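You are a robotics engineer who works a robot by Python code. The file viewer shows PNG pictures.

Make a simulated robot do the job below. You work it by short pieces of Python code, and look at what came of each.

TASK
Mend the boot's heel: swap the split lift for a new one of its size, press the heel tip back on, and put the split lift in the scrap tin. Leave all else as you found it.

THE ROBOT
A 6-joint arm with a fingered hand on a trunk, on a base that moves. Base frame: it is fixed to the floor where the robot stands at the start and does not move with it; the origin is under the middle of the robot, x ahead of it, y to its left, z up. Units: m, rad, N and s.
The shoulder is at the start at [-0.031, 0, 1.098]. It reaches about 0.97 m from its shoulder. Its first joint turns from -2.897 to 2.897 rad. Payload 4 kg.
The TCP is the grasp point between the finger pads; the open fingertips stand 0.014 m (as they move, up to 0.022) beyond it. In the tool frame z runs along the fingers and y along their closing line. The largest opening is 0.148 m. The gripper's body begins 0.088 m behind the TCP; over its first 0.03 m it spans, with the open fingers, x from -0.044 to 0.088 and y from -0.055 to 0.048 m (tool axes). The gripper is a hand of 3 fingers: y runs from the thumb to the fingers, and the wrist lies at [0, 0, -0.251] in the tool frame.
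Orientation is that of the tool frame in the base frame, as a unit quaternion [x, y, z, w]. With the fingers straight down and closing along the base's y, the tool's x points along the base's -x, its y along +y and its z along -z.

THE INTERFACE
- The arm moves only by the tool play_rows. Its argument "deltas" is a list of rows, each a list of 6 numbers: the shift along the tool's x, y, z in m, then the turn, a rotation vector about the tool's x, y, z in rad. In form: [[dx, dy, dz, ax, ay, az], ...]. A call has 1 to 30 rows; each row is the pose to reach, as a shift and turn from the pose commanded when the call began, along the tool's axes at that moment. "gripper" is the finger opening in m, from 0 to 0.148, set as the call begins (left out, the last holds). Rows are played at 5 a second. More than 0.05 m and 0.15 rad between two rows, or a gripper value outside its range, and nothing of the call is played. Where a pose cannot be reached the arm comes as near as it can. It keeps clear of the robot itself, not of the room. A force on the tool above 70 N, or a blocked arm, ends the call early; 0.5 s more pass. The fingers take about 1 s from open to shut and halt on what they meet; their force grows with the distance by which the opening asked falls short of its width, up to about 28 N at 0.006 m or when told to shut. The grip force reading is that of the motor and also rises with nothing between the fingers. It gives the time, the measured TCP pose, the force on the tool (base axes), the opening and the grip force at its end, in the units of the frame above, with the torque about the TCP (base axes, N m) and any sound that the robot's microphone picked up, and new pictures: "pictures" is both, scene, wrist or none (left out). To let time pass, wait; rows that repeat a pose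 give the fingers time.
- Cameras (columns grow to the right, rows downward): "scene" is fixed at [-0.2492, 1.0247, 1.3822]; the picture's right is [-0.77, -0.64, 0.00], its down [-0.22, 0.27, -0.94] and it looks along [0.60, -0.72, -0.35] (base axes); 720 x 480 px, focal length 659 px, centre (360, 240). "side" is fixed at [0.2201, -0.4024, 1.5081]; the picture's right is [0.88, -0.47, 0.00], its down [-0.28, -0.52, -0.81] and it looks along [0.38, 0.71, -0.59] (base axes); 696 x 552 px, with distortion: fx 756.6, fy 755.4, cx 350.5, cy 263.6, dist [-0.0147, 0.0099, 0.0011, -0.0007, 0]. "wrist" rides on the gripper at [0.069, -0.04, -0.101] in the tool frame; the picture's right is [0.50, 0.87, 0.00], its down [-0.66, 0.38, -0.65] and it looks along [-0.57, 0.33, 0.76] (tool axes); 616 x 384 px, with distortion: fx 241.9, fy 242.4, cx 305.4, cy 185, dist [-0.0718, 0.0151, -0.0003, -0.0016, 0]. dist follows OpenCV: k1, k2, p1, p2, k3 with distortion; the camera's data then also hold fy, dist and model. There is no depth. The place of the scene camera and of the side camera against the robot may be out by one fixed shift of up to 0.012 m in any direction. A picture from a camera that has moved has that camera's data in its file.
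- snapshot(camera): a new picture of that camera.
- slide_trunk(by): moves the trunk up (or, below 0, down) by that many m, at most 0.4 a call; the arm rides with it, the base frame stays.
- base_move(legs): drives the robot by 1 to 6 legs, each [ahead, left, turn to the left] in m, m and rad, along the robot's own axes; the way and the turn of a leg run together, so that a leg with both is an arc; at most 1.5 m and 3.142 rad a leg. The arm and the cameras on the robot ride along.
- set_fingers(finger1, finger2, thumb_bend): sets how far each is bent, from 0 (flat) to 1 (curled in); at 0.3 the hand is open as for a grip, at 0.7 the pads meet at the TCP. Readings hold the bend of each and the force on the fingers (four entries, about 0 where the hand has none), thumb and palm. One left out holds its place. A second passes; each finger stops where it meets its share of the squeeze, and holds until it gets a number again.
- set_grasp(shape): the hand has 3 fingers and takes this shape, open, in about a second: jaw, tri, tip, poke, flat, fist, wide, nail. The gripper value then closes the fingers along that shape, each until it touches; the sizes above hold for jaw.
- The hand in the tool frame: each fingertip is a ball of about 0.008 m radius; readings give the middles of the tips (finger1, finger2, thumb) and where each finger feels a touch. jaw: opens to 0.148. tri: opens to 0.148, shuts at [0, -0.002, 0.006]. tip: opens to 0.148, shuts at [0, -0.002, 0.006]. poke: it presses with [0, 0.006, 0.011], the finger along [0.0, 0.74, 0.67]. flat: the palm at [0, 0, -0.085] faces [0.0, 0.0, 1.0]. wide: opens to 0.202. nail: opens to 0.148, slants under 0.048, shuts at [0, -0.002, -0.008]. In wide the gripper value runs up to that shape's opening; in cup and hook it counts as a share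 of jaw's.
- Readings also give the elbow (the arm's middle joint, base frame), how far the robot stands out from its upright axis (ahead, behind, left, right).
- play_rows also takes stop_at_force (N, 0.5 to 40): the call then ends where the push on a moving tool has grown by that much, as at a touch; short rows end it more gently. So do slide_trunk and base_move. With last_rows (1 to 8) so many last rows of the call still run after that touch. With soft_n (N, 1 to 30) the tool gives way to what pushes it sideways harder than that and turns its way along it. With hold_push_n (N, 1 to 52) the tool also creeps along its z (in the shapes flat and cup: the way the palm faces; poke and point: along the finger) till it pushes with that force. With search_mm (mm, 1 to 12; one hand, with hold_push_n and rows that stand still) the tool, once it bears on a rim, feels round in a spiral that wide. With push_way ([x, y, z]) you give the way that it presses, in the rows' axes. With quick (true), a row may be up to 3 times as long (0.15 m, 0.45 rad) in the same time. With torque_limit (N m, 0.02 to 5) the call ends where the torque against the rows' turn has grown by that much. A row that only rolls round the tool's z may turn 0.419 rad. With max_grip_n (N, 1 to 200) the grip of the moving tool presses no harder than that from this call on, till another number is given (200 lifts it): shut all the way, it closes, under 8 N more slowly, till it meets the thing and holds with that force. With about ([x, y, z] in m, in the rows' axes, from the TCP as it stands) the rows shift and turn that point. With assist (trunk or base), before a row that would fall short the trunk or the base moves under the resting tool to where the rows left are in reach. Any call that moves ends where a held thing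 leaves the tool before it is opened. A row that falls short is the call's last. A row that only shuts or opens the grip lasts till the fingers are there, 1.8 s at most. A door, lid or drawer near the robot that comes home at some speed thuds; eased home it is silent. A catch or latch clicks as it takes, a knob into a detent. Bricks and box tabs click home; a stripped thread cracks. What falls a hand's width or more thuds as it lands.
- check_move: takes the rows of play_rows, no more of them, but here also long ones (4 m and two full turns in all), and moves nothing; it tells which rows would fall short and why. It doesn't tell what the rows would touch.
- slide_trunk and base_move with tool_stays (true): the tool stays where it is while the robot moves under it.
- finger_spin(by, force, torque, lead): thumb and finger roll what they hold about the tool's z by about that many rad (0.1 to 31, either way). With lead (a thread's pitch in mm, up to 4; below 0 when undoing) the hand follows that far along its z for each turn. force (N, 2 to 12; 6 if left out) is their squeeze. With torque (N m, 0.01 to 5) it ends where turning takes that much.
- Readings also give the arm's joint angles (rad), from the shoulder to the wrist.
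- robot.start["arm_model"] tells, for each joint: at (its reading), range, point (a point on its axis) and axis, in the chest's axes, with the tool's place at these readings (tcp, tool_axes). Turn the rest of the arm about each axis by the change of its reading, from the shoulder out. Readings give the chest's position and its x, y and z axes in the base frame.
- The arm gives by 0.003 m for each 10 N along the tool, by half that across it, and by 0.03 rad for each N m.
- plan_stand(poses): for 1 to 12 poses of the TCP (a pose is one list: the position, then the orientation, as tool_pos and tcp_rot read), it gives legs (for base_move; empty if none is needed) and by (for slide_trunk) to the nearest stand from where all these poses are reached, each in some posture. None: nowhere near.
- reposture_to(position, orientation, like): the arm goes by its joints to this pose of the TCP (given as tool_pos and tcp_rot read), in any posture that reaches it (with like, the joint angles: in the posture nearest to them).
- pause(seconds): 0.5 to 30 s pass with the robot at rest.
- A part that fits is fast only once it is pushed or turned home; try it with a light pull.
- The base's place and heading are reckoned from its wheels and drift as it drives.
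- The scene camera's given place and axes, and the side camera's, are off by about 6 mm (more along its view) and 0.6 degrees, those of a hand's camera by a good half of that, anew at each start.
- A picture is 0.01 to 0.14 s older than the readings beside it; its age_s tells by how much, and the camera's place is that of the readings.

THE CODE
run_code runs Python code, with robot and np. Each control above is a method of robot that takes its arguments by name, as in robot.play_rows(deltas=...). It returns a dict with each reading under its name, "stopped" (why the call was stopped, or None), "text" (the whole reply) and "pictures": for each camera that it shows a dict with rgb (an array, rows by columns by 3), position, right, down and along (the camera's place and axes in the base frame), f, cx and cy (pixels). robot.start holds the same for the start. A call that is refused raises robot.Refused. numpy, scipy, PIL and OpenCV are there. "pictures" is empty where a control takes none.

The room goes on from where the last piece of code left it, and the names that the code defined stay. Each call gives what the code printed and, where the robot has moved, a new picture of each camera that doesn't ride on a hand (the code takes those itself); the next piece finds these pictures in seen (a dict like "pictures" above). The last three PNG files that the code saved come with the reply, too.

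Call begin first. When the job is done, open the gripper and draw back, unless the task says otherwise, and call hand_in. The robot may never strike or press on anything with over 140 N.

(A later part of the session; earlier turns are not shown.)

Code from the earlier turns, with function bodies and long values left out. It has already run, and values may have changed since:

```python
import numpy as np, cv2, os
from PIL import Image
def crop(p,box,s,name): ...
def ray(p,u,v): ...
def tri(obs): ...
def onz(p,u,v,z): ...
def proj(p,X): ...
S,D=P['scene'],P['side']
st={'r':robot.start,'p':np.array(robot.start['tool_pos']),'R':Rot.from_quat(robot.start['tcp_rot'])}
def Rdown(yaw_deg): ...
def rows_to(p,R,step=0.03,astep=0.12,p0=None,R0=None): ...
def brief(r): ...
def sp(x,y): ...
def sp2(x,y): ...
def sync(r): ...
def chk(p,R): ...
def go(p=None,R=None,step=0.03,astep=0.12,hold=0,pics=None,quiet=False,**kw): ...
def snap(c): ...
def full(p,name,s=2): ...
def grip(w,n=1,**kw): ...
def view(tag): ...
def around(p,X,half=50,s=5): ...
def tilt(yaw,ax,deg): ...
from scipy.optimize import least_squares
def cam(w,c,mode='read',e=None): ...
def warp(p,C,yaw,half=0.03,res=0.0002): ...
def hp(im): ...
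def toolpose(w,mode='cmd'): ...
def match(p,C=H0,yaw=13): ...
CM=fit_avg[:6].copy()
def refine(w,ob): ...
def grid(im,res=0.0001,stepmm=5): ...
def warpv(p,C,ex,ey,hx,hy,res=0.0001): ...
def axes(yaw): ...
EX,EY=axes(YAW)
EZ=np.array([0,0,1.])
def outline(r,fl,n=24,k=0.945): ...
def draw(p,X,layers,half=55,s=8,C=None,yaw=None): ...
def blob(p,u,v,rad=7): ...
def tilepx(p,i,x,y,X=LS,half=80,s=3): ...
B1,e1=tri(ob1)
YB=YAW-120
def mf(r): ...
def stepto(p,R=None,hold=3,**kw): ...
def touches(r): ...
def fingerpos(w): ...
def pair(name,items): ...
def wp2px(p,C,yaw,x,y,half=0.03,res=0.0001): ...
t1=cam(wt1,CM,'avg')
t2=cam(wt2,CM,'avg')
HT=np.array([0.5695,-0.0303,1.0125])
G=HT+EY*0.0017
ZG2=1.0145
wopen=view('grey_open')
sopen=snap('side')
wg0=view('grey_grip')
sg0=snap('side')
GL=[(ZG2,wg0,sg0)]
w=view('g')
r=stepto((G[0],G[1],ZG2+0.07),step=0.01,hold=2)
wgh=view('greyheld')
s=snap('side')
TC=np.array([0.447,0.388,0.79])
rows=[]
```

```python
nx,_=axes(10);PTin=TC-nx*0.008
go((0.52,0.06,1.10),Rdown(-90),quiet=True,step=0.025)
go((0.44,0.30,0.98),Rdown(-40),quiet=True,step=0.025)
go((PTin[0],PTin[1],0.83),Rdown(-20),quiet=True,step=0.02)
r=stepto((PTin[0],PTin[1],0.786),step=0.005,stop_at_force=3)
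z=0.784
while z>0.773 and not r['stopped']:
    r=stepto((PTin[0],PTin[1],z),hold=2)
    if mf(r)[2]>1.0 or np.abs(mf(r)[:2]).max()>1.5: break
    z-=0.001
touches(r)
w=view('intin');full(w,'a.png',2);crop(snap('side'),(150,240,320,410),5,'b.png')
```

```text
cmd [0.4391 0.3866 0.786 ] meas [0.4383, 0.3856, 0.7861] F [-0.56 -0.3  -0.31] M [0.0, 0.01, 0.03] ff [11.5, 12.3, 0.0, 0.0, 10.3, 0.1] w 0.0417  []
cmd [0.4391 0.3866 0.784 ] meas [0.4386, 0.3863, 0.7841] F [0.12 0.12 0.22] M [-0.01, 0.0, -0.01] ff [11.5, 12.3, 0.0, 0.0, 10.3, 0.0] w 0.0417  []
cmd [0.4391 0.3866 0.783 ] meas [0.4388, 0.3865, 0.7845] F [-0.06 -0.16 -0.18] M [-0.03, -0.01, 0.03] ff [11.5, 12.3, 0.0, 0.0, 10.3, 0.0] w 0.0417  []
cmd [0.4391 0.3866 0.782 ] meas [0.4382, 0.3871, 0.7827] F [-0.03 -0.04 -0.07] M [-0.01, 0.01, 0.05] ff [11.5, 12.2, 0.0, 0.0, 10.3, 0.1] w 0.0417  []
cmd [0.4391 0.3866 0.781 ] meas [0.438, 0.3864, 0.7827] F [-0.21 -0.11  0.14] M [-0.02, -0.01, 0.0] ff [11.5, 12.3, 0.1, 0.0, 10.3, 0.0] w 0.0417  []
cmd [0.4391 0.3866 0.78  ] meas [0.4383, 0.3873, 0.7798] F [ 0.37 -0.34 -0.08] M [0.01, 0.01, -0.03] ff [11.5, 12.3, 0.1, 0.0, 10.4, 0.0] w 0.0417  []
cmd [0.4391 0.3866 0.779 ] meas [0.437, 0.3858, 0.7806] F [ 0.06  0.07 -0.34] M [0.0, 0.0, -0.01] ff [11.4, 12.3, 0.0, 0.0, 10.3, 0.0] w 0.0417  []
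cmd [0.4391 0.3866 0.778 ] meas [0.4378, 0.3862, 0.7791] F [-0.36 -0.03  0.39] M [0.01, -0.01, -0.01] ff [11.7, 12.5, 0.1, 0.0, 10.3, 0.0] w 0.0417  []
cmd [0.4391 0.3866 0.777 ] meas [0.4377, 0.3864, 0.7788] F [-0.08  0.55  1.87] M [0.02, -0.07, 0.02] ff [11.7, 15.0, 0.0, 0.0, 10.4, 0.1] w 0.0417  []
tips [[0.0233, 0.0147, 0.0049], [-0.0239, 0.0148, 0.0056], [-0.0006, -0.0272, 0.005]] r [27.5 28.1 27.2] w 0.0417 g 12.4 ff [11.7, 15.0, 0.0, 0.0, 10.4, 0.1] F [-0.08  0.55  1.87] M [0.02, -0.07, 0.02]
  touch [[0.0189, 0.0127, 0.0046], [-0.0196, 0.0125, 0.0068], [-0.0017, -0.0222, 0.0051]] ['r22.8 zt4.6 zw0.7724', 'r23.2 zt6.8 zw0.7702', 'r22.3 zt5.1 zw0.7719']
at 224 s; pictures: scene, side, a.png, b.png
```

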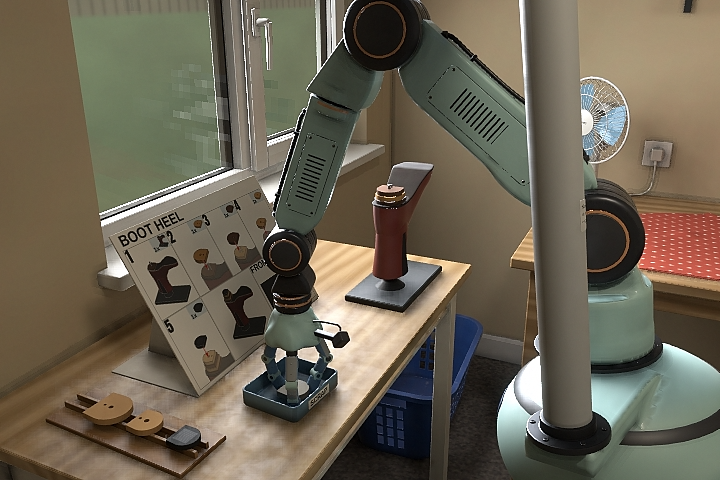

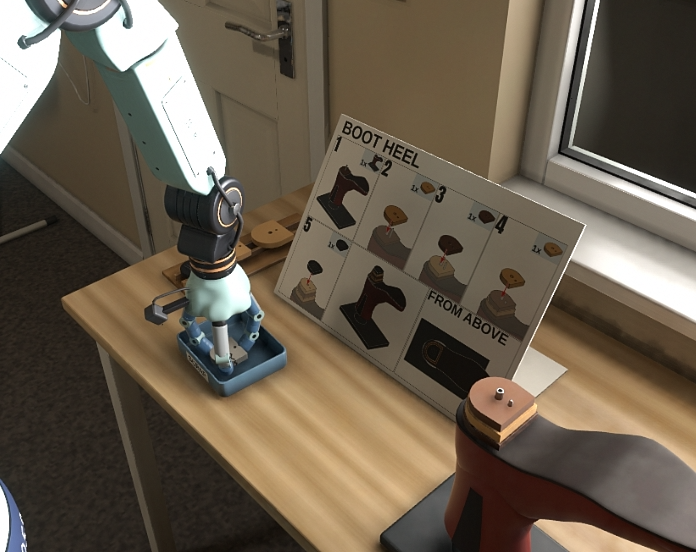

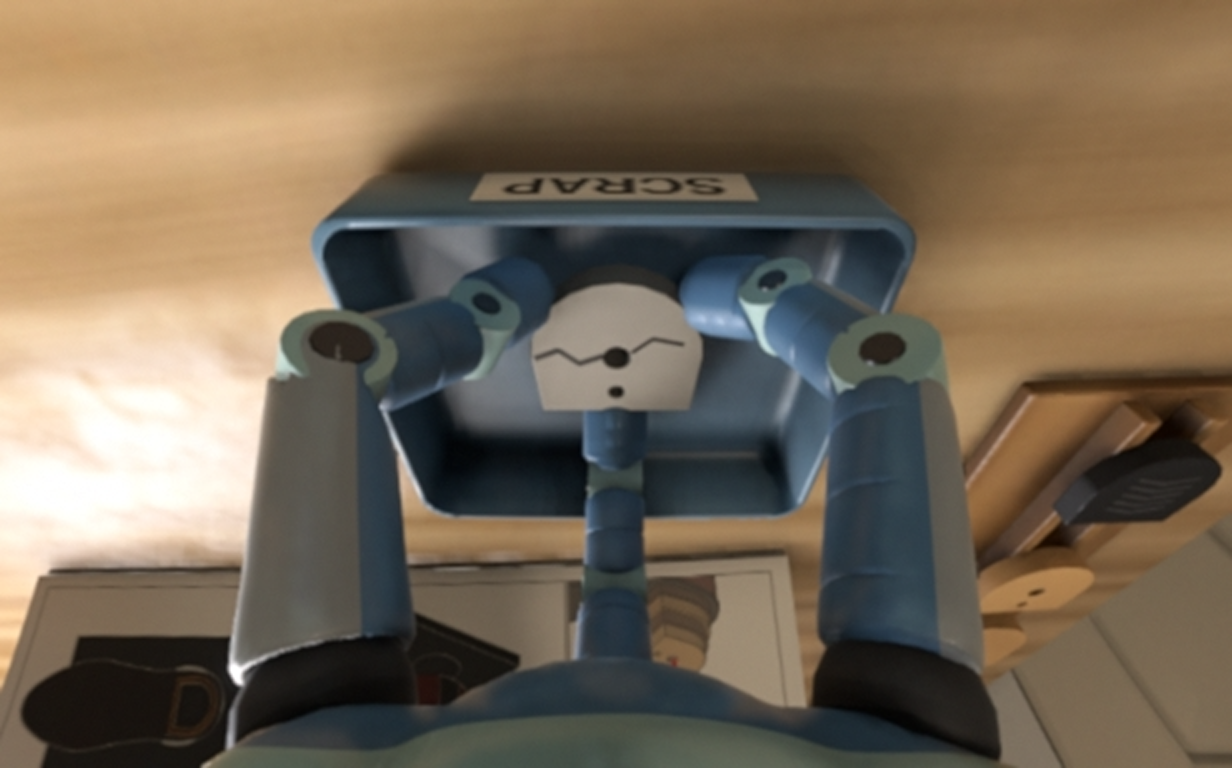

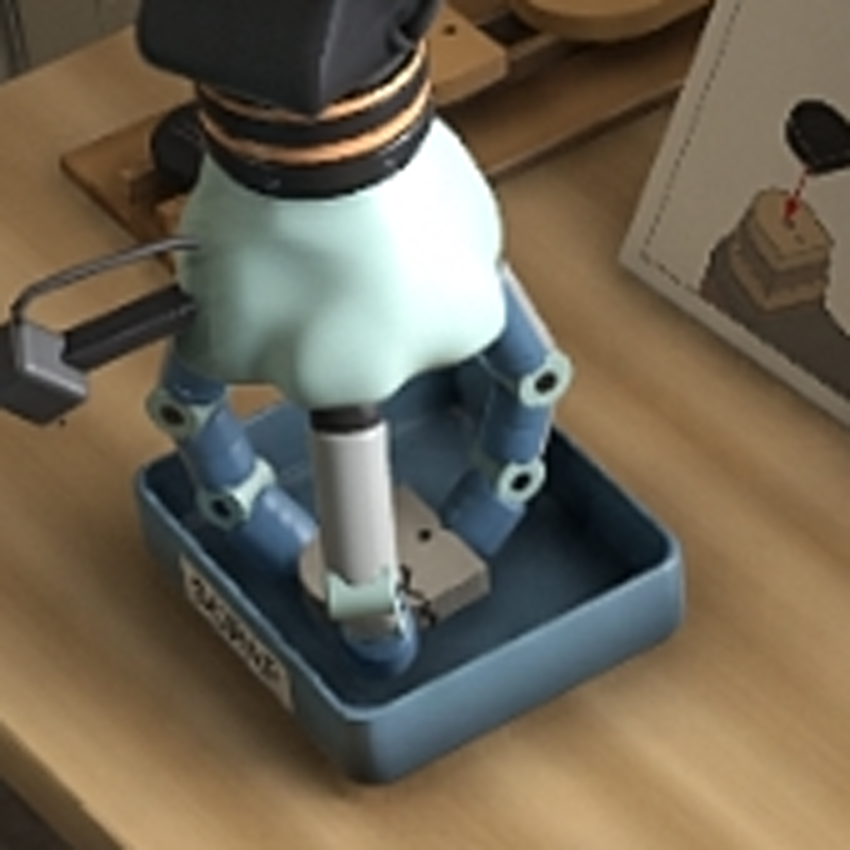

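```python
r=stepto((PTin[0],PTin[1],0.7785),hold=1)
r=grip(0.0,2,max_grip_n=4)
r=grip(0.052,4);touches(r);print([l for l in r['text'].split('\n') if 'heard' in l])
r=stepto((PTin[0],PTin[1],0.86),step=0.008)
w=view('tin_after');crop(w,(180,0,436,220),4,'a.png')
ex,ey=axes(101.7)
NL=np.array([B1[0],B1[1],0.7877])
GN=NL+ey*0.0017
YN=101.7-120
go((0.47,0.58,0.88),Rdown(YN),quiet=True)
r=stepto((GN[0],GN[1],0.812),step=0.015)
w=view('newhover');wnh=w
im=draw(cam(w,CM,'avg'),NL,[(0.0236,0.021,0,(255,0,0)),(0.0236,0.021,-0.01,(0,255,0))],80,6,C=NL,yaw=101.7);Image.fromarray(im).save('b.png')
```

```text
cmd [0.4391 0.3866 0.7785] meas [0.4383, 0.3864, 0.78] F [0.3 0.4 0.5] M [0.02, 0.03, -0.03] ff [11.5, 12.7, 0.1, 0.0, 10.4, 0.0] w 0.0417  []
tips [[0.0284, 0.0176, 0.0067], [-0.0285, 0.0173, 0.0063], [0.0001, -0.0336, 0.006]] r [33.4 33.3 33.6] w 0.0505 g 0.1 ff [0.0, 0.0, 0.1, 0.0, 0.1, 0.1] F [ 0.08  0.14 -0.15] M [-0.01, 0.01, -0.02]
[]
cmd [0.4391 0.3866 0.86  ] meas [0.4386, 0.3866, 0.8617] F [ 0.15 -0.22 -0.14] M [0.02, 0.0, -0.01] ff [0.0, 0.1, 0.1, 0.1, 0.1, 0.0] w 0.0505  []
cmd [0.5352 0.6045 0.812 ] meas [0.5332, 0.6055, 0.8117] F [ 0.13  0.35 -0.33] M [0.01, 0.0, -0.02] ff [0.1, 0.1, 0.0, 0.1, 0.1, 0.1] w 0.0505  []
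at 233 s; pictures: scene, side, a.png, b.png
```

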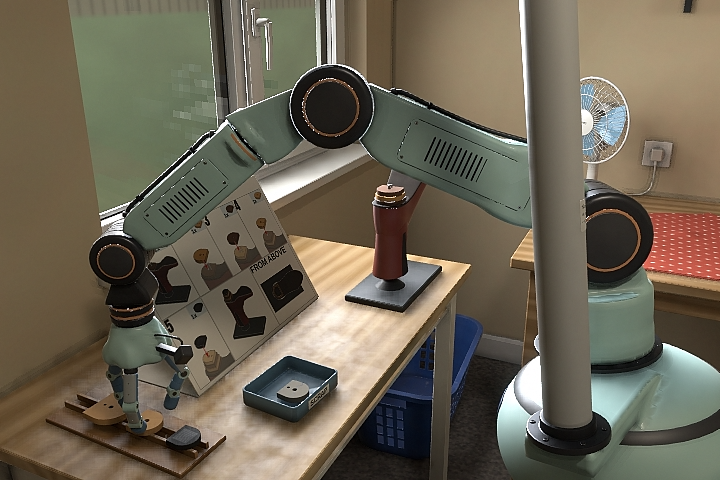

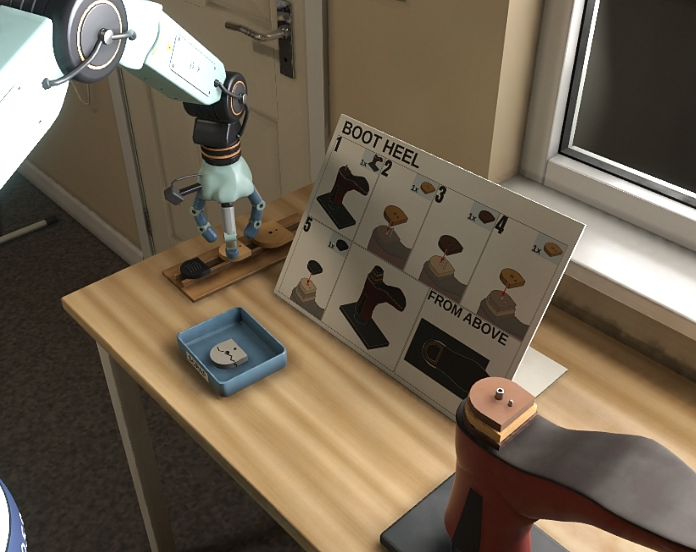

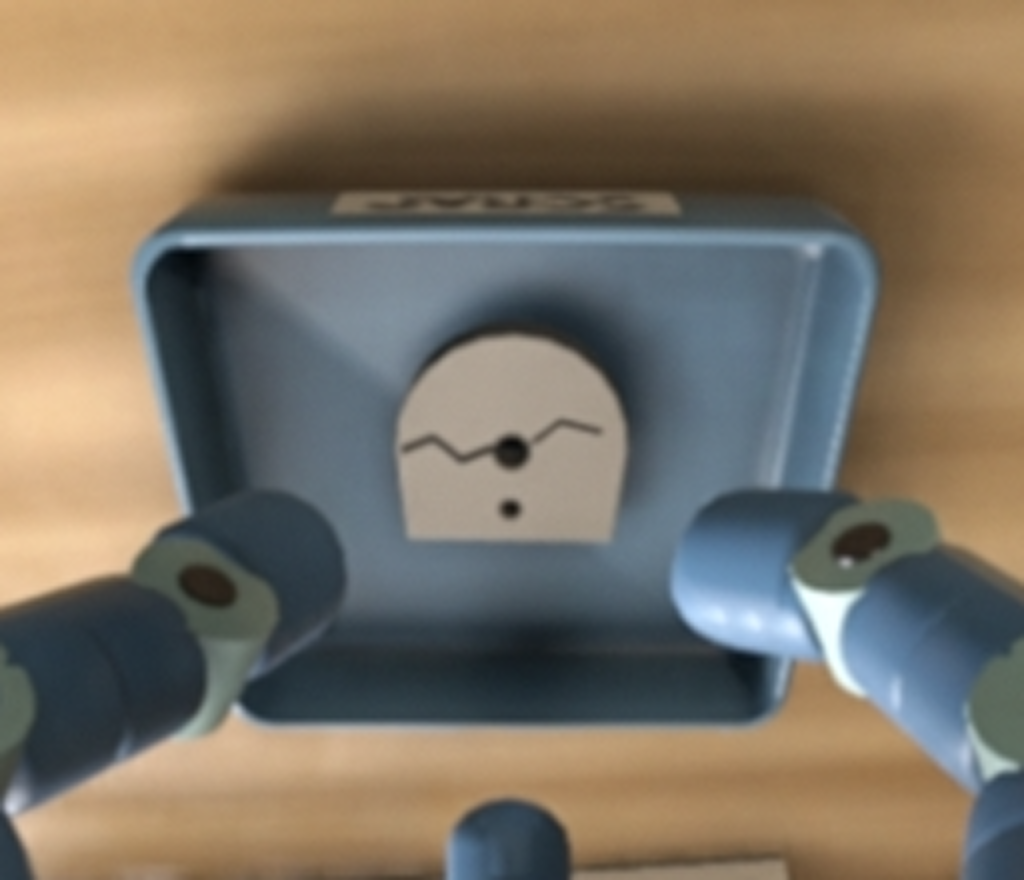

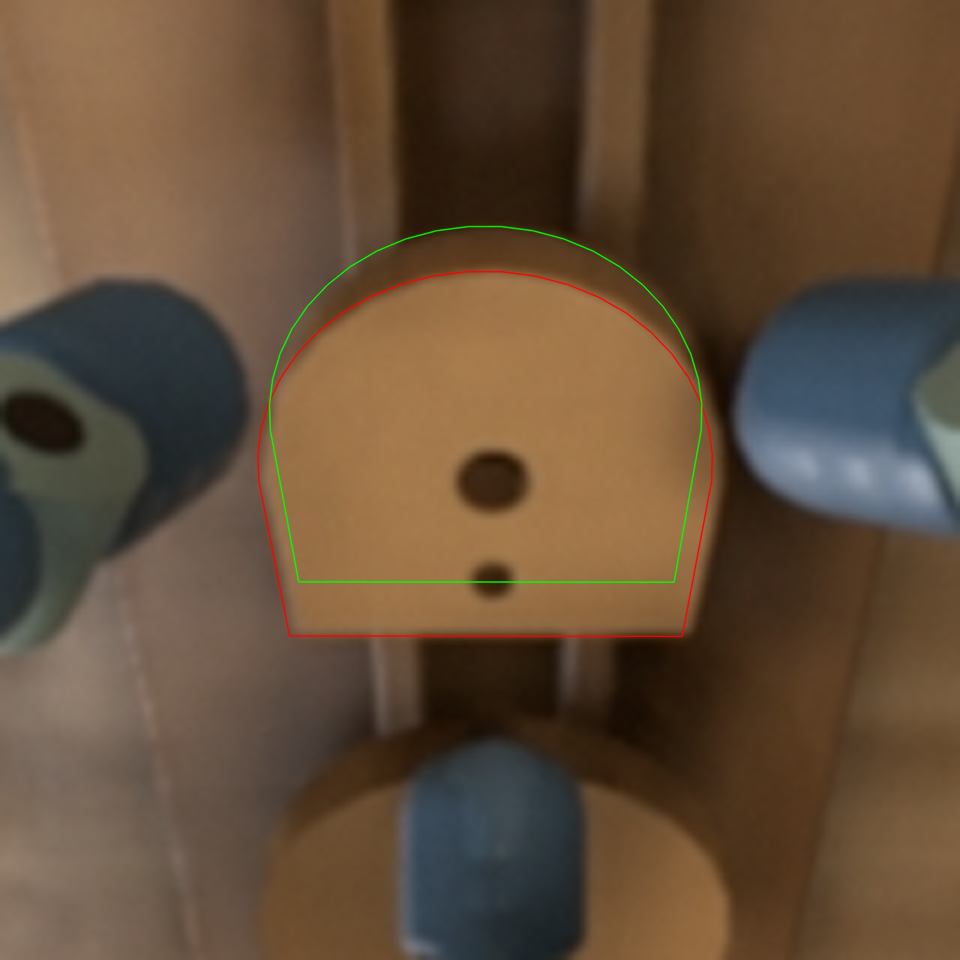

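```python
r=grip(0.058,2);r=grip(0.052,2);touches(r)
p0=NL+ey*0.0050   # arm sits ~1 mm short here
r=stepto((p0[0],p0[1],0.803),step=0.004)
r=stepto((p0[0],p0[1],0.7967),step=0.002);touches(r)
wa=view('push0')
p1=p0+ey*0.012
r=stepto((p1[0],p1[1],0.7967),step=0.0012);touches(r)
wb=view('push1')
Image.fromarray(np.hstack([cv2.resize(q['rgb'][90:280,220:396],None,fx=4,fy=4,interpolation=cv2.INTER_CUBIC) for q in (wa,wb)])).save('a.png')
```

```text
tips [[0.0268, 0.0151, 0.0047], [-0.0263, 0.0148, 0.0043], [0.0003, -0.0317, 0.0047]] r [30.8 30.2 31.7] w 0.0504 g 0.1 ff [0.1, 0.1, 0.0, 0.0, 0.1, 0.1] F [ 0.01  0.08 -0.15] M [-0.01, -0.05, -0.01]
cmd [0.532  0.6038 0.803 ] meas [0.5311, 0.6037, 0.8035] F [-0.14 -0.24  0.03] M [0.03, 0.0, -0.01] ff [0.1, 0.0, 0.0, 0.0, 0.1, 0.1] w 0.0526  []
cmd [0.532  0.6038 0.7967] meas [0.5307, 0.6048, 0.7983] F [-0.06  0.05  0.02] M [-0.01, 0.0, -0.01] ff [0.1, 0.0, 0.0, 0.1, 0.1, 0.0] w 0.0527  []
tips [[0.0296, 0.0171, 0.0056], [-0.0293, 0.0173, 0.0061], [0.0004, -0.0342, 0.0054]] r [34.2 34.  34.2] w 0.0527 g 0.1 ff [0.1, 0.0, 0.0, 0.1, 0.1, 0.0] F [-0.06  0.05  0.02] M [-0.01, 0.0, -0.01]
cmd [0.5203 0.6014 0.7967] meas [0.5195, 0.6008, 0.798] F [ 0.23 -0.2  -0.06] M [0.0, -0.02, -0.02] ff [0.1, 0.0, 0.0, 0.0, 0.0, 0.0] w 0.0527  []
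tips [[0.0296, 0.0171, 0.0056], [-0.0293, 0.0173, 0.0061], [0.0004, -0.0342, 0.0054]] r [34.2 34.  34.2] w 0.0527 g 0.1 ff [0.1, 0.0, 0.0, 0.0, 0.0, 0.0] F [ 0.23 -0.2  -0.06] M [0.0, -0.02, -0.02]
at 240 s; pictures: scene, side, a.png
```

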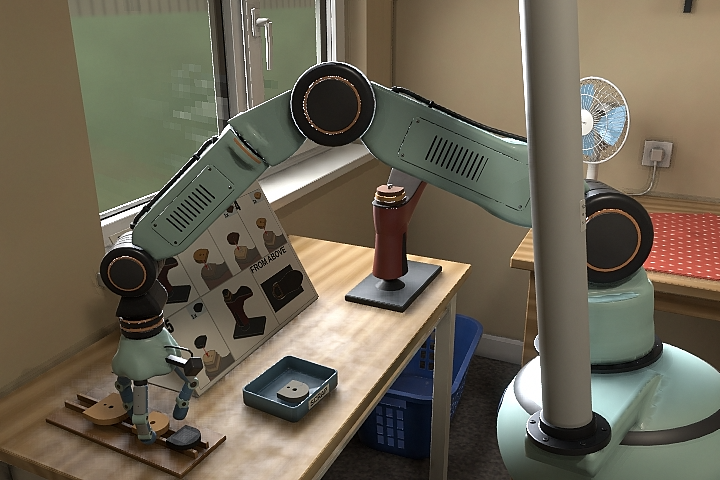

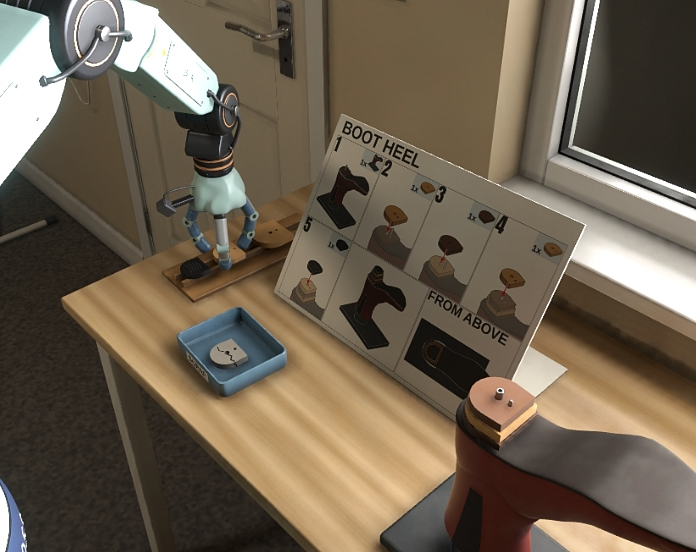

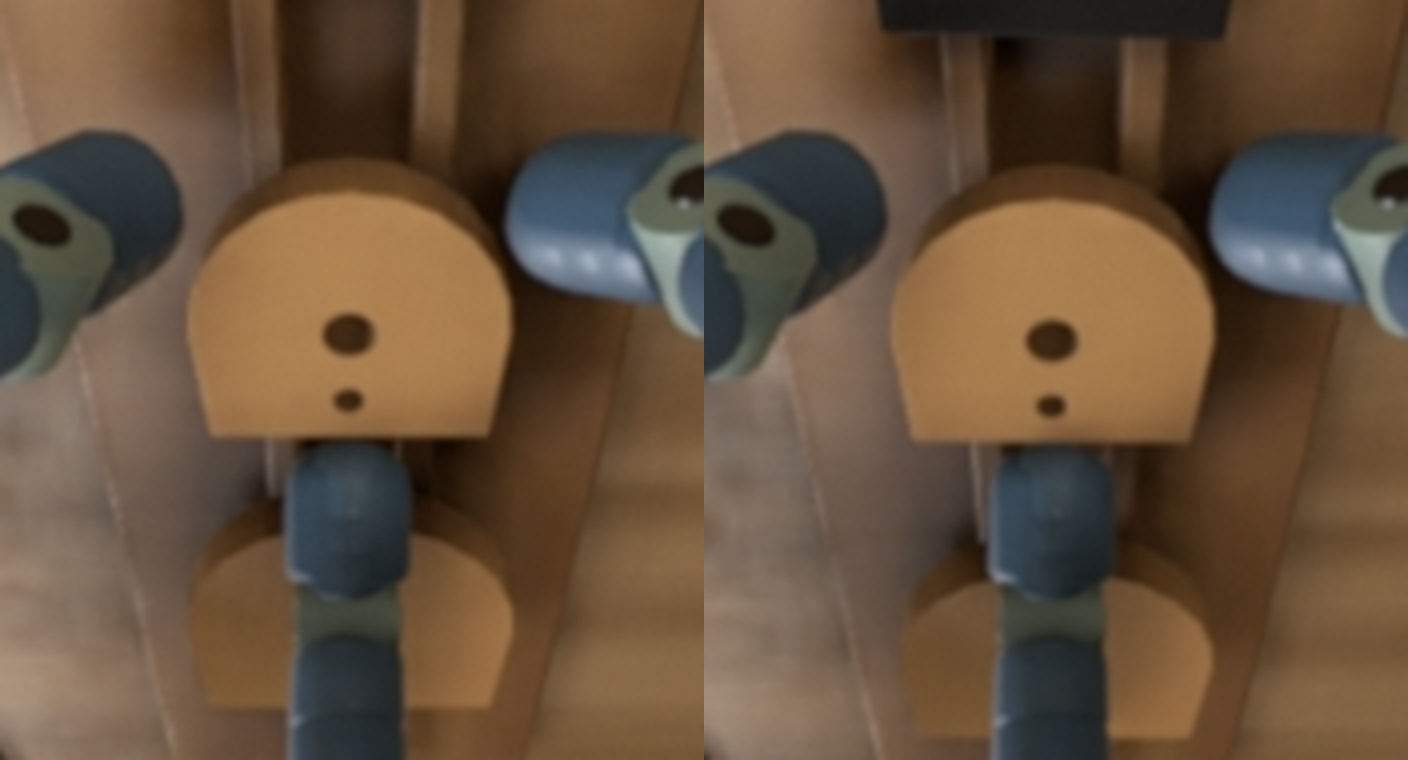

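```python
def holes(w,g1=(308,177),g2=(308,195),r1=10,r2=6):
    return np.array([blob(w,*g1,r1),blob(w,*g2,r2)])
hb=holes(wb,(220+(1051-704)/4,90+340/4),(220+(1051-704)/4,90+406/4));print(hb)
cb=cam(wb,CM,'cmd');zc=0.7877-0.001
Xh=onz(cb,*hb[0],zc);Xs=onz(cb,*hb[1],zc);print(Xh,Xs,(Xh-NL)@ey,(Xh-NL)@ex,np.linalg.norm(Xs-Xh),np.degrees(np.arctan2(*(Xs-Xh)[[1,0]])))
GN2=Xh+ey*0.0022
r=stepto((GN2[0],GN2[1],0.7967),step=0.002,hold=1)
r=stepto((GN2[0],GN2[1],0.7887),step=0.002);touches(r)
wc=view('newopen');print(holes(wc),holes(GL[3][1]))
Image.fromarray(np.hstack([cv2.resize(q['rgb'][90:280,220:396],None,fx=4,fy=4,interpolation=cv2.INTER_CUBIC) for q in (wc,wopen)])).save('a.png')
```

```text
[[306.5525 174.7876]
 [306.4212 191.267 ]]
[0.5263 0.6028 0.7867] [0.5392 0.6054 0.7867] 0.010802338557554138 0.00014824040255186332 0.013128964777877518 11.303358279026822
cmd [0.5241 0.6023 0.7967] meas [0.5226, 0.6016, 0.7969] F [ 0.2 -0.6 -0.3] M [0.0, 0.01, -0.04] ff [0.0, 0.1, 0.0, 0.0, 0.0, 0.1] w 0.0527  []
cmd [0.5241 0.6023 0.7887] meas [0.5222, 0.6004, 0.7908] F [ 0.02 -0.06  0.07] M [0.0, -0.02, 0.0] ff [0.0, 0.0, 0.0, 0.1, 0.0, 0.1] w 0.0527  []
tips [[0.0296, 0.0171, 0.0056], [-0.0293, 0.0173, 0.0061], [0.0004, -0.0342, 0.0054]] r [34.2 34.  34.2] w 0.0527 g 0.0 ff [0.0, 0.0, 0.0, 0.1, 0.0, 0.1] F [ 0.02 -0.06  0.07] M [0.0, -0.02, 0.0]
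[[306.9806 177.4916]
 [306.7013 194.6647]] [[308.5352 177.9657]
 [308.4287 195.1371]]
at 243 s; pictures: scene, side, a.png
```

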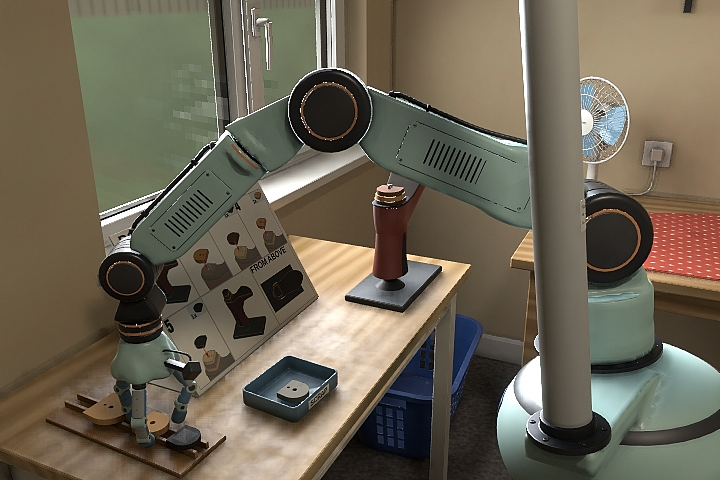

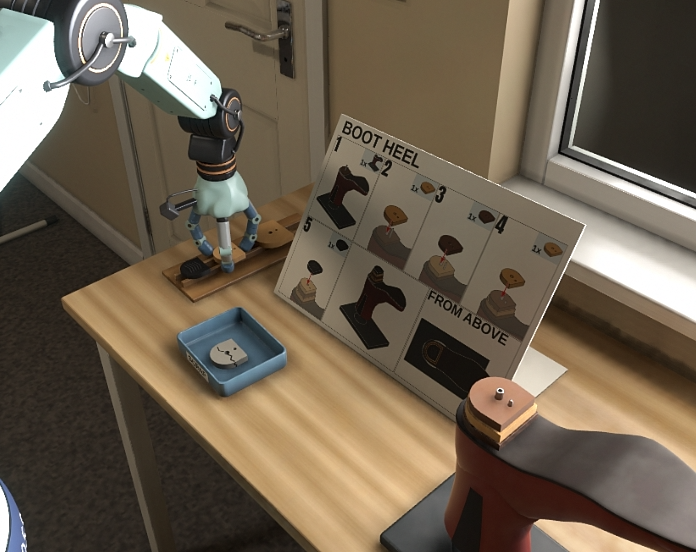

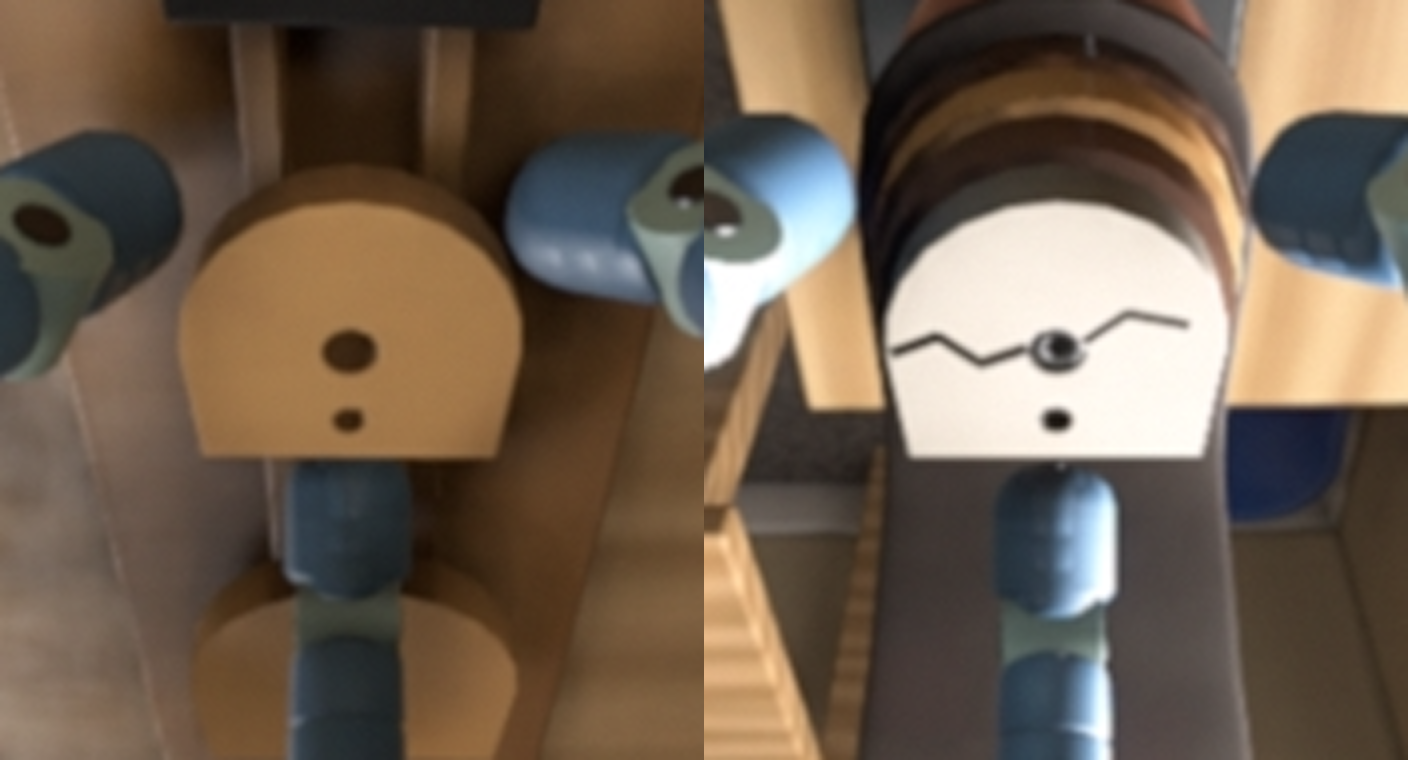

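```python
r=grip(0.0,6,max_grip_n=4);touches(r)
r=grip(0.0,4,max_grip_n=12);touches(r)
wd=view('newgrip');print(holes(wd))
r=stepto((GN2[0],GN2[1],0.80),step=0.003,hold=1)
r=stepto((GN2[0],GN2[1],0.86),step=0.012);touches(r)
we=view('newheld');print(holes(we),holes(wgh))
Image.fromarray(np.hstack([cv2.resize(q['rgb'][50:240,220:396],None,fx=4,fy=4,interpolation=cv2.INTER_CUBIC) for q in (we,wgh)])).save('a.png')
```

```text
tips [[0.0249, 0.0134, 0.0061], [-0.0247, 0.0141, 0.0057], [-0.0001, -0.0291, 0.0064]] r [28.3 28.4 29.1] w 0.0429 g 4.5 ff [3.0, 3.5, 0.0, 0.0, 2.9, 0.1] F [ 0.05 -0.09 -0.09] M [-0.02, 0.01, -0.01]
  touch [[0.0193, 0.0128, 0.0061], [-0.0196, 0.012, 0.006], [-0.0016, -0.0231, 0.0057]] ['r23.2 zt6.1 zw0.7826', 'r23.0 zt6.0 zw0.7827', 'r23.2 zt5.7 zw0.7830']
tips [[0.0236, 0.0136, 0.0053], [-0.0239, 0.014, 0.0055], [0.0003, -0.0287, 0.0052]] r [27.2 27.7 28.7] w 0.0422 g 11.6 ff [10.2, 10.7, 0.0, 0.0, 10.5, 0.1] F [0.06 0.21 0.21] M [0.0, -0.02, -0.01]
  touch [[0.02, 0.0121, 0.0049], [-0.02, 0.0104, 0.0047], [-0.0019, -0.0232, 0.0059]] ['r23.4 zt4.9 zw0.7838', 'r22.5 zt4.7 zw0.7840', 'r23.3 zt5.9 zw0.7828']
[[306.3322 178.068 ]
 [306.3906 195.2951]]
cmd [0.5241 0.6023 0.8   ] meas [0.522, 0.6029, 0.8017] F [ 0.4 -0.3  0.1] M [-0.02, 0.0, -0.03] ff [10.2, 11.6, 0.0, 0.1, 10.6, 0.0] w 0.0424  []
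cmd [0.5241 0.6023 0.86  ] meas [0.5214, 0.6013, 0.862] F [-0.11 -0.11 -0.19] M [0.01, 0.0, -0.02] ff [10.2, 11.8, 0.0, 0.0, 10.5, 0.1] w 0.0424  []
tips [[0.0236, 0.0136, 0.0053], [-0.0239, 0.014, 0.0055], [0.0003, -0.0287, 0.0052]] r [27.2 27.7 28.7] w 0.0424 g 11.9 ff [10.2, 11.8, 0.0, 0.0, 10.5, 0.1] F [-0.11 -0.11 -0.19] M [0.01, 0.0, -0.02]
  touch [[0.0194, 0.0113, 0.0045], [-0.0196, 0.0104, 0.0054], [-0.0006, -0.0223, 0.005]] ['r22.5 zt4.5 zw0.8555', 'r22.2 zt5.4 zw0.8546', 'r22.3 zt5.0 zw0.8550']
[[306.1898 178.3283]
 [305.9183 195.5608]] [[308.589  177.8591]
 [308.6489 195.0579]]
at 249 s; pictures: scene, side, a.png
```

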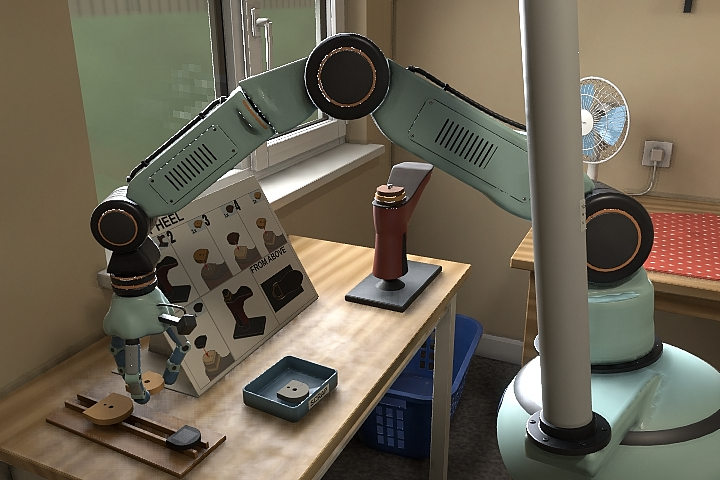

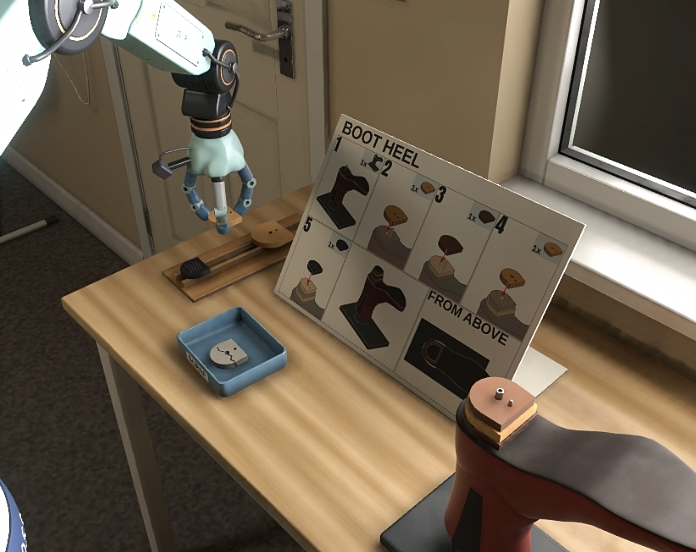

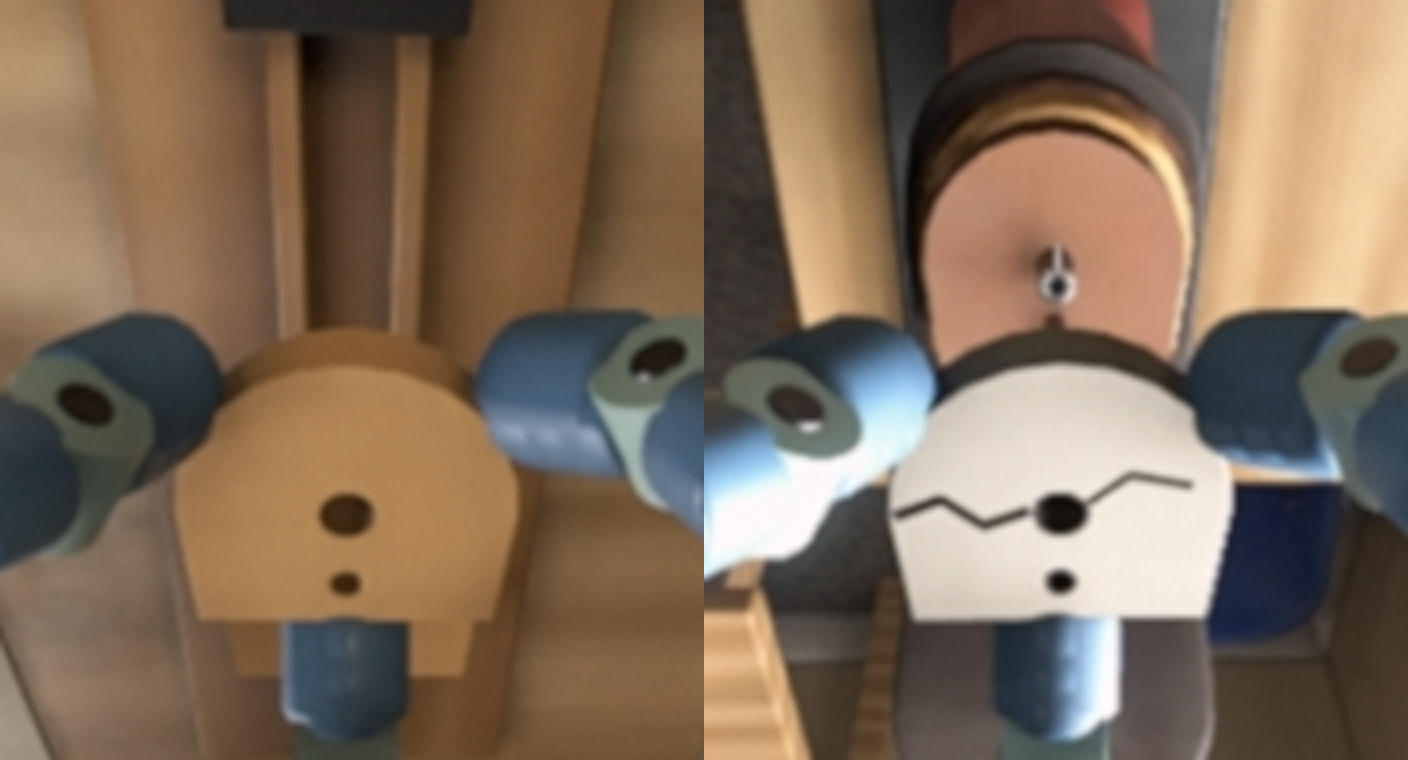

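```python
go((0.46,0.55,0.95),Rdown(-25),quiet=True,step=0.02)
go((0.46,0.22,1.10),Rdown(-75),quiet=True,step=0.025)
G3=G+EX*0.0013
go((G3[0],G3[1],1.0845),Rdown(YB),quiet=True,step=0.02,hold=2)
w84=view('new84')
r=stepto((G3[0],G3[1],1.0345),step=0.008)
w=view('new34');s=snap('side')
def sblob(s,u,v,rad=6): return np.array(blob(s,u,v,rad))
ref=[]
for z,wr,sr in GL[1:]:
    u,v=500+(z-1.0145)*0.14*1000,389-(z-1.0145)*0.82*1000
    a=sblob(sr,u,v);b=sblob(sr,a[0]+11.5,a[1]+7.5,4);ref.append(np.r_[z,a,b]);print(z,a,b,holes(wr).ravel())
ref=np.array(ref)
a=sblob(s,*ref[-1,1:3]);b=sblob(s,a[0]+11.5,a[1]+7.5,4);print('now',a,b,holes(w).ravel())
pair('a.png',[GL[-1][1:],(w,s)])
Image.fromarray(np.hstack([cv2.resize(q['rgb'][50:240,220:396],None,fx=4,fy=4,interpolation=cv2.INTER_CUBIC) for q in (w84,wgh)])).save('b.png')
```

```text
cmd [ 0.5703 -0.0283  1.0345] meas [0.5702, -0.0291, 1.0365] F [-0.18  0.03 -0.16] M [0.01, 0.01, -0.01] ff [10.2, 12.0, 0.1, 0.0, 10.4, 0.1] w 0.0424  []
1.0185 [500.2372 385.9445] [512.151  393.6073] [308.2775 177.9039 308.252  195.029 ]
1.0214999999999999 [500.5896 384.4234] [512.7613 392.2531] [308.5322 177.9589 308.4323 195.0807]
1.0245 [501.3114 382.1848] [513.1761 389.6758] [308.5352 177.9657 308.4287 195.1371]
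1.0274999999999999 [501.4845 379.4566] [513.8159 387.0951] [308.5709 177.8547 308.8606 194.989 ]
1.0345 [502.1859 373.6195] [514.3588 381.42  ] [308.5826 177.8405 308.9081 194.9737]
now [504.5764 372.6691] [516.0487 380.5774] [307.1415 178.9894 306.6031 196.0349]
at 259 s; pictures: scene, side, a.png, b.png
```

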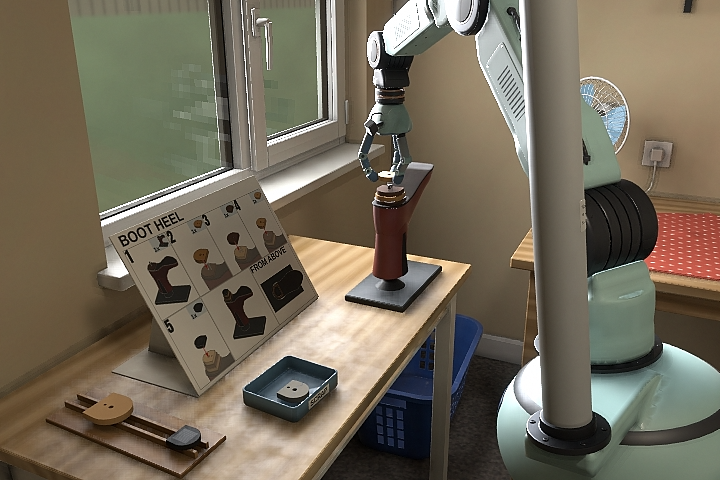

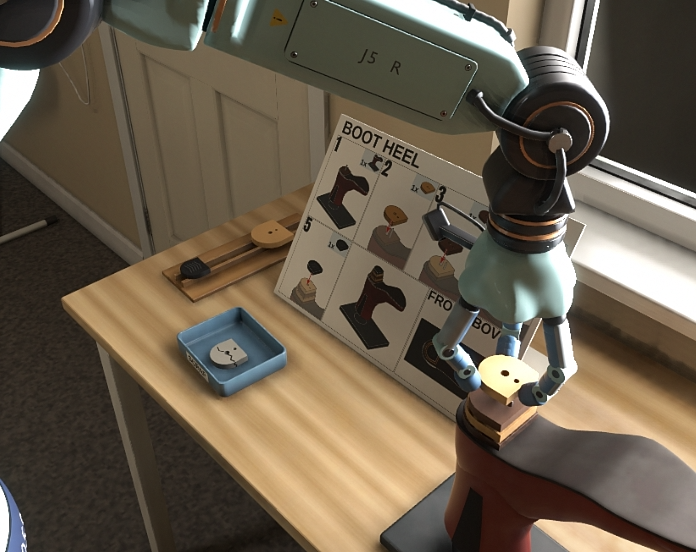

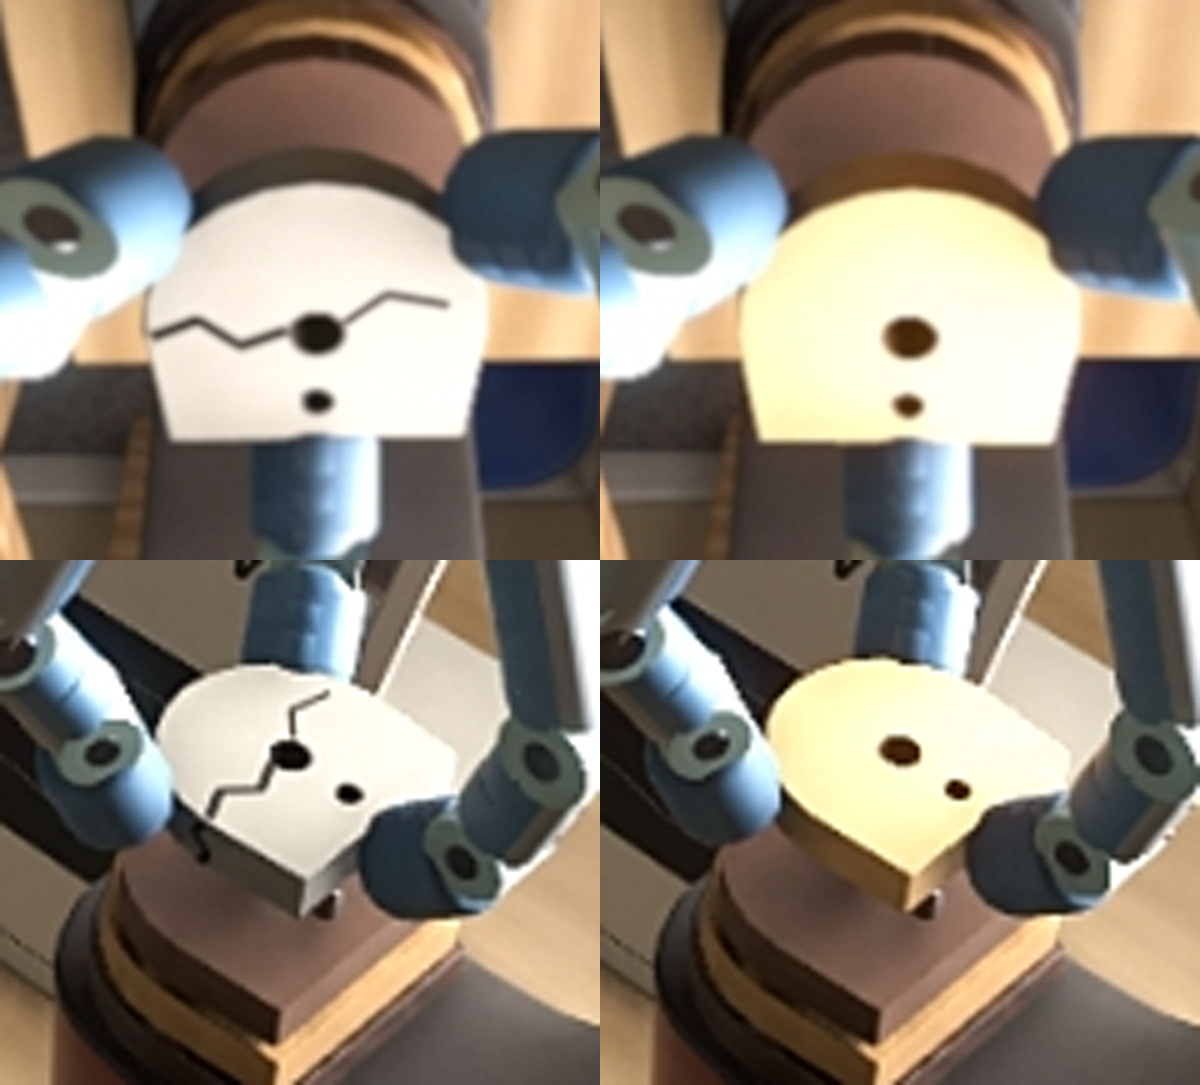

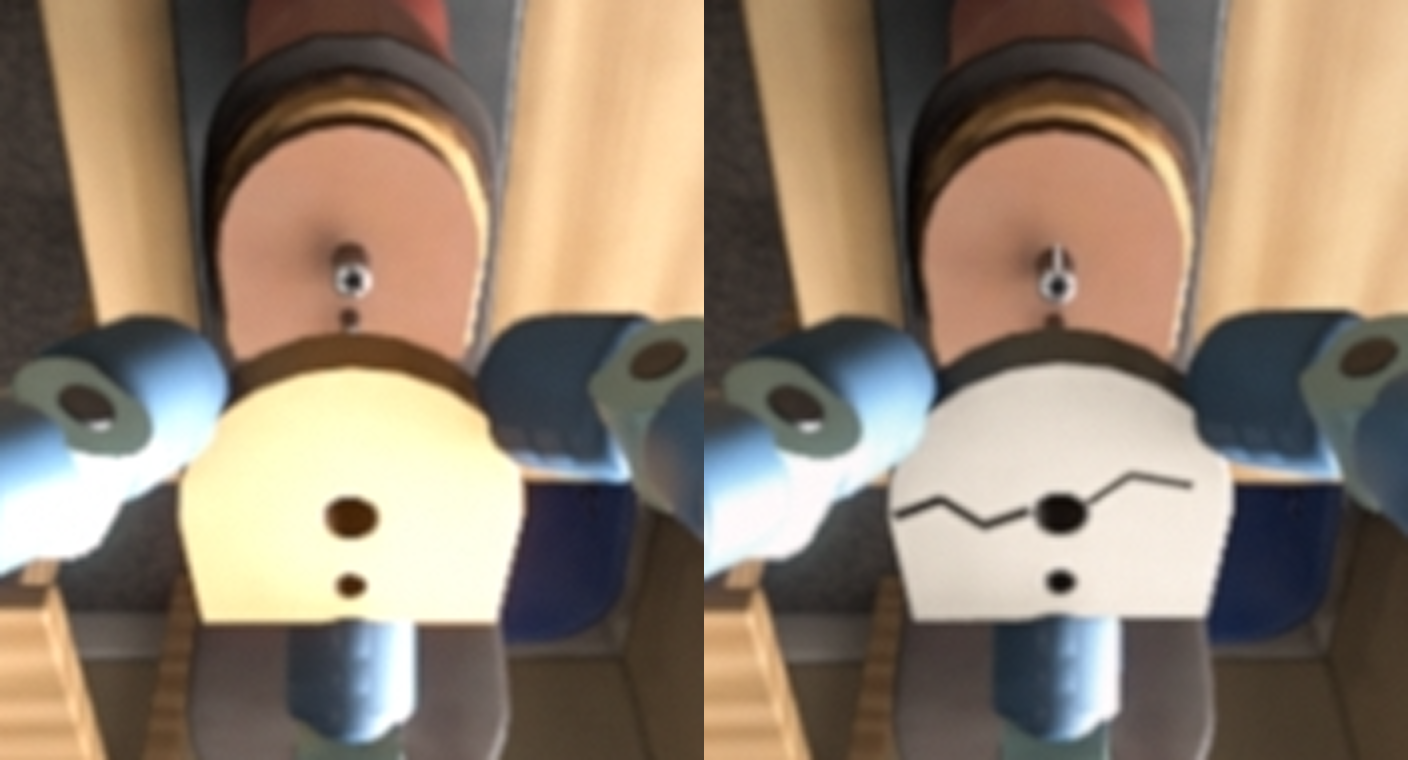

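```python
s_bare=seen['side']
def lin(im): return (im.astype(np.float32)/255)**2.2
def blob2(p,u,v,rad,ch=0):
    g=lin(p['rgb'][...,ch])
    for _ in range(4):
        x0,y0=int(round(u))-rad-1,int(round(v))-rad-1;n=2*rad+3;sub=g[y0:y0+n,x0:x0+n]
        yy,xx=np.mgrid[y0:y0+n,x0:x0+n];m=(xx-u)**2+(yy-v)**2<=rad**2
        hi=np.percentile(sub[m],85);lo=sub[m].min();wgt=np.clip((hi-sub)/(hi-lo)-0.3,0,0.5)*m
        u,v=(wgt*xx).sum()/wgt.sum(),(wgt*yy).sum()/wgt.sum()
    return np.array([u,v])
# side camera: local offset from the seated split lift (holes known in 3D)
HS=HT-EY*0.013
a0=blob2(sopen,499.7,389.7,2);b0=blob2(sopen,511.5,397.3,4)
pa,pb=proj(D,np.array([HT,HS]));print('bore',a0,'small',b0,'offsets',a0-pa,b0-pb)
OFF=((a0-pa)+(b0-pb))/2
def side_line(uv):  # horizontal offset (mm) across the view from the vertical through X
    return ray(D,*(uv-OFF))
def lat_side(uv,X):
    o,d=side_line(uv);n=np.cross(d,EZ);n/=np.linalg.norm(n);return (o-X)@n*1000,n
for z,wr,sr in GL[1:]:
    i=np.argmin(abs(ref[:,0]-z));a=blob2(sr,*ref[i,1:3],6);b=blob2(sr,*ref[i,3:5],4)
    print(round(z,4),np.round([lat_side(a,HT)[0],lat_side(b,HS)[0]],2))
a=blob2(s,504.5,372.7,6);b=blob2(s,516,380.5,4);print('now',lat_side(a,HT),lat_side(b,HS))
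# wrist: heel's middle column by mirror symmetry of the brown lift's far edge
def arc_centre(w,C,rad,z):
    # fit lateral/longitudinal shift of the back arc of a layer (top edge) in a wrist picture
    p=cam(w,CM,'cmd');g=cv2.GaussianBlur(w['rgb'].astype(np.float32),(0,0),0.6);pts=[]
    for t in np.radians(np.arange(40,141,4)):
        rs=np.arange(rad-0.003,rad+0.003,0.00005);X=np.array([C[0],C[1],z])+rs[:,None]*(np.cos(t)*EX+np.sin(t)*EY)
        uv=proj(p,X).astype(np.float32);pr=cv2.remap(g,uv[None,:,0],uv[None,:,1],cv2.INTER_CUBIC)[0].sum(1)
        k=np.argmin(np.gradient(cv2.GaussianBlur(pr[None],(0,0),4)[0]));pts.append((t,rs[k]-rad))
    pts=np.array(pts);A=np.c_[np.cos(pts[:,0]),np.sin(pts[:,0])]
    x=least_squares(lambda x:A@x-pts[:,1]*1000,[0,0],loss='soft_l1',f_scale=0.2);return x.x,np.std(x.fun)
def wrist_lat(w,zh):
    p=cam(w,CM,'cmd');h=np.array([blob2(w,308,178,10),blob2(w,308,195.5,6)])
    z=w['cmd'][0][2]-0.002;Xa=onz(p,*h[0],z);Xb=onz(p,*h[1],z)
    return np.array([(Xa-HT)@EX,(Xb-HT)@EX,(Xa-HT)@EY])*1000
for z,wr,sr in GL[3:]+[(1.0345,w,s)]:
    print(round(z,4),arc_centre(wr,HT,0.026,1.0025),wrist_lat(wr,0))
```

```text
bore [499.6667 390.1111] small [511.0725 397.3164] offsets [1.8663 6.8025] [1.9064 6.39  ]
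1.0185 [-0.06  0.38]
1.0215 [0.01 0.64]
1.0245 [0.37 0.7 ]
1.0275 [0.12 0.77]
1.0345 [-0.08  0.44]
now (np.float64(1.8272556804313216), array([ 0.7265, -0.6871,  0.    ])) (np.float64(1.7351509081281362), array([ 0.7115, -0.7027,  0.    ]))
1.0245 (array([1.0748, 0.3691]), np.float64(0.8484557034684901)) [ 1.2579  1.2524 -0.3606]
1.0275 (array([1.1399, 0.3817]), np.float64(0.7983860757358142)) [ 1.2746  1.5153 -0.2821]
1.0345 (array([1.1515, 0.286 ]), np.float64(0.14068773507326016)) [ 1.284   1.5437 -0.2719]
1.0345 (array([0.0825, 1.0941]), np.float64(0.736086983132175)) [ 1.7938  1.4847 -1.1054]
at 259 s; pictures: none, as the robot has not moved
```

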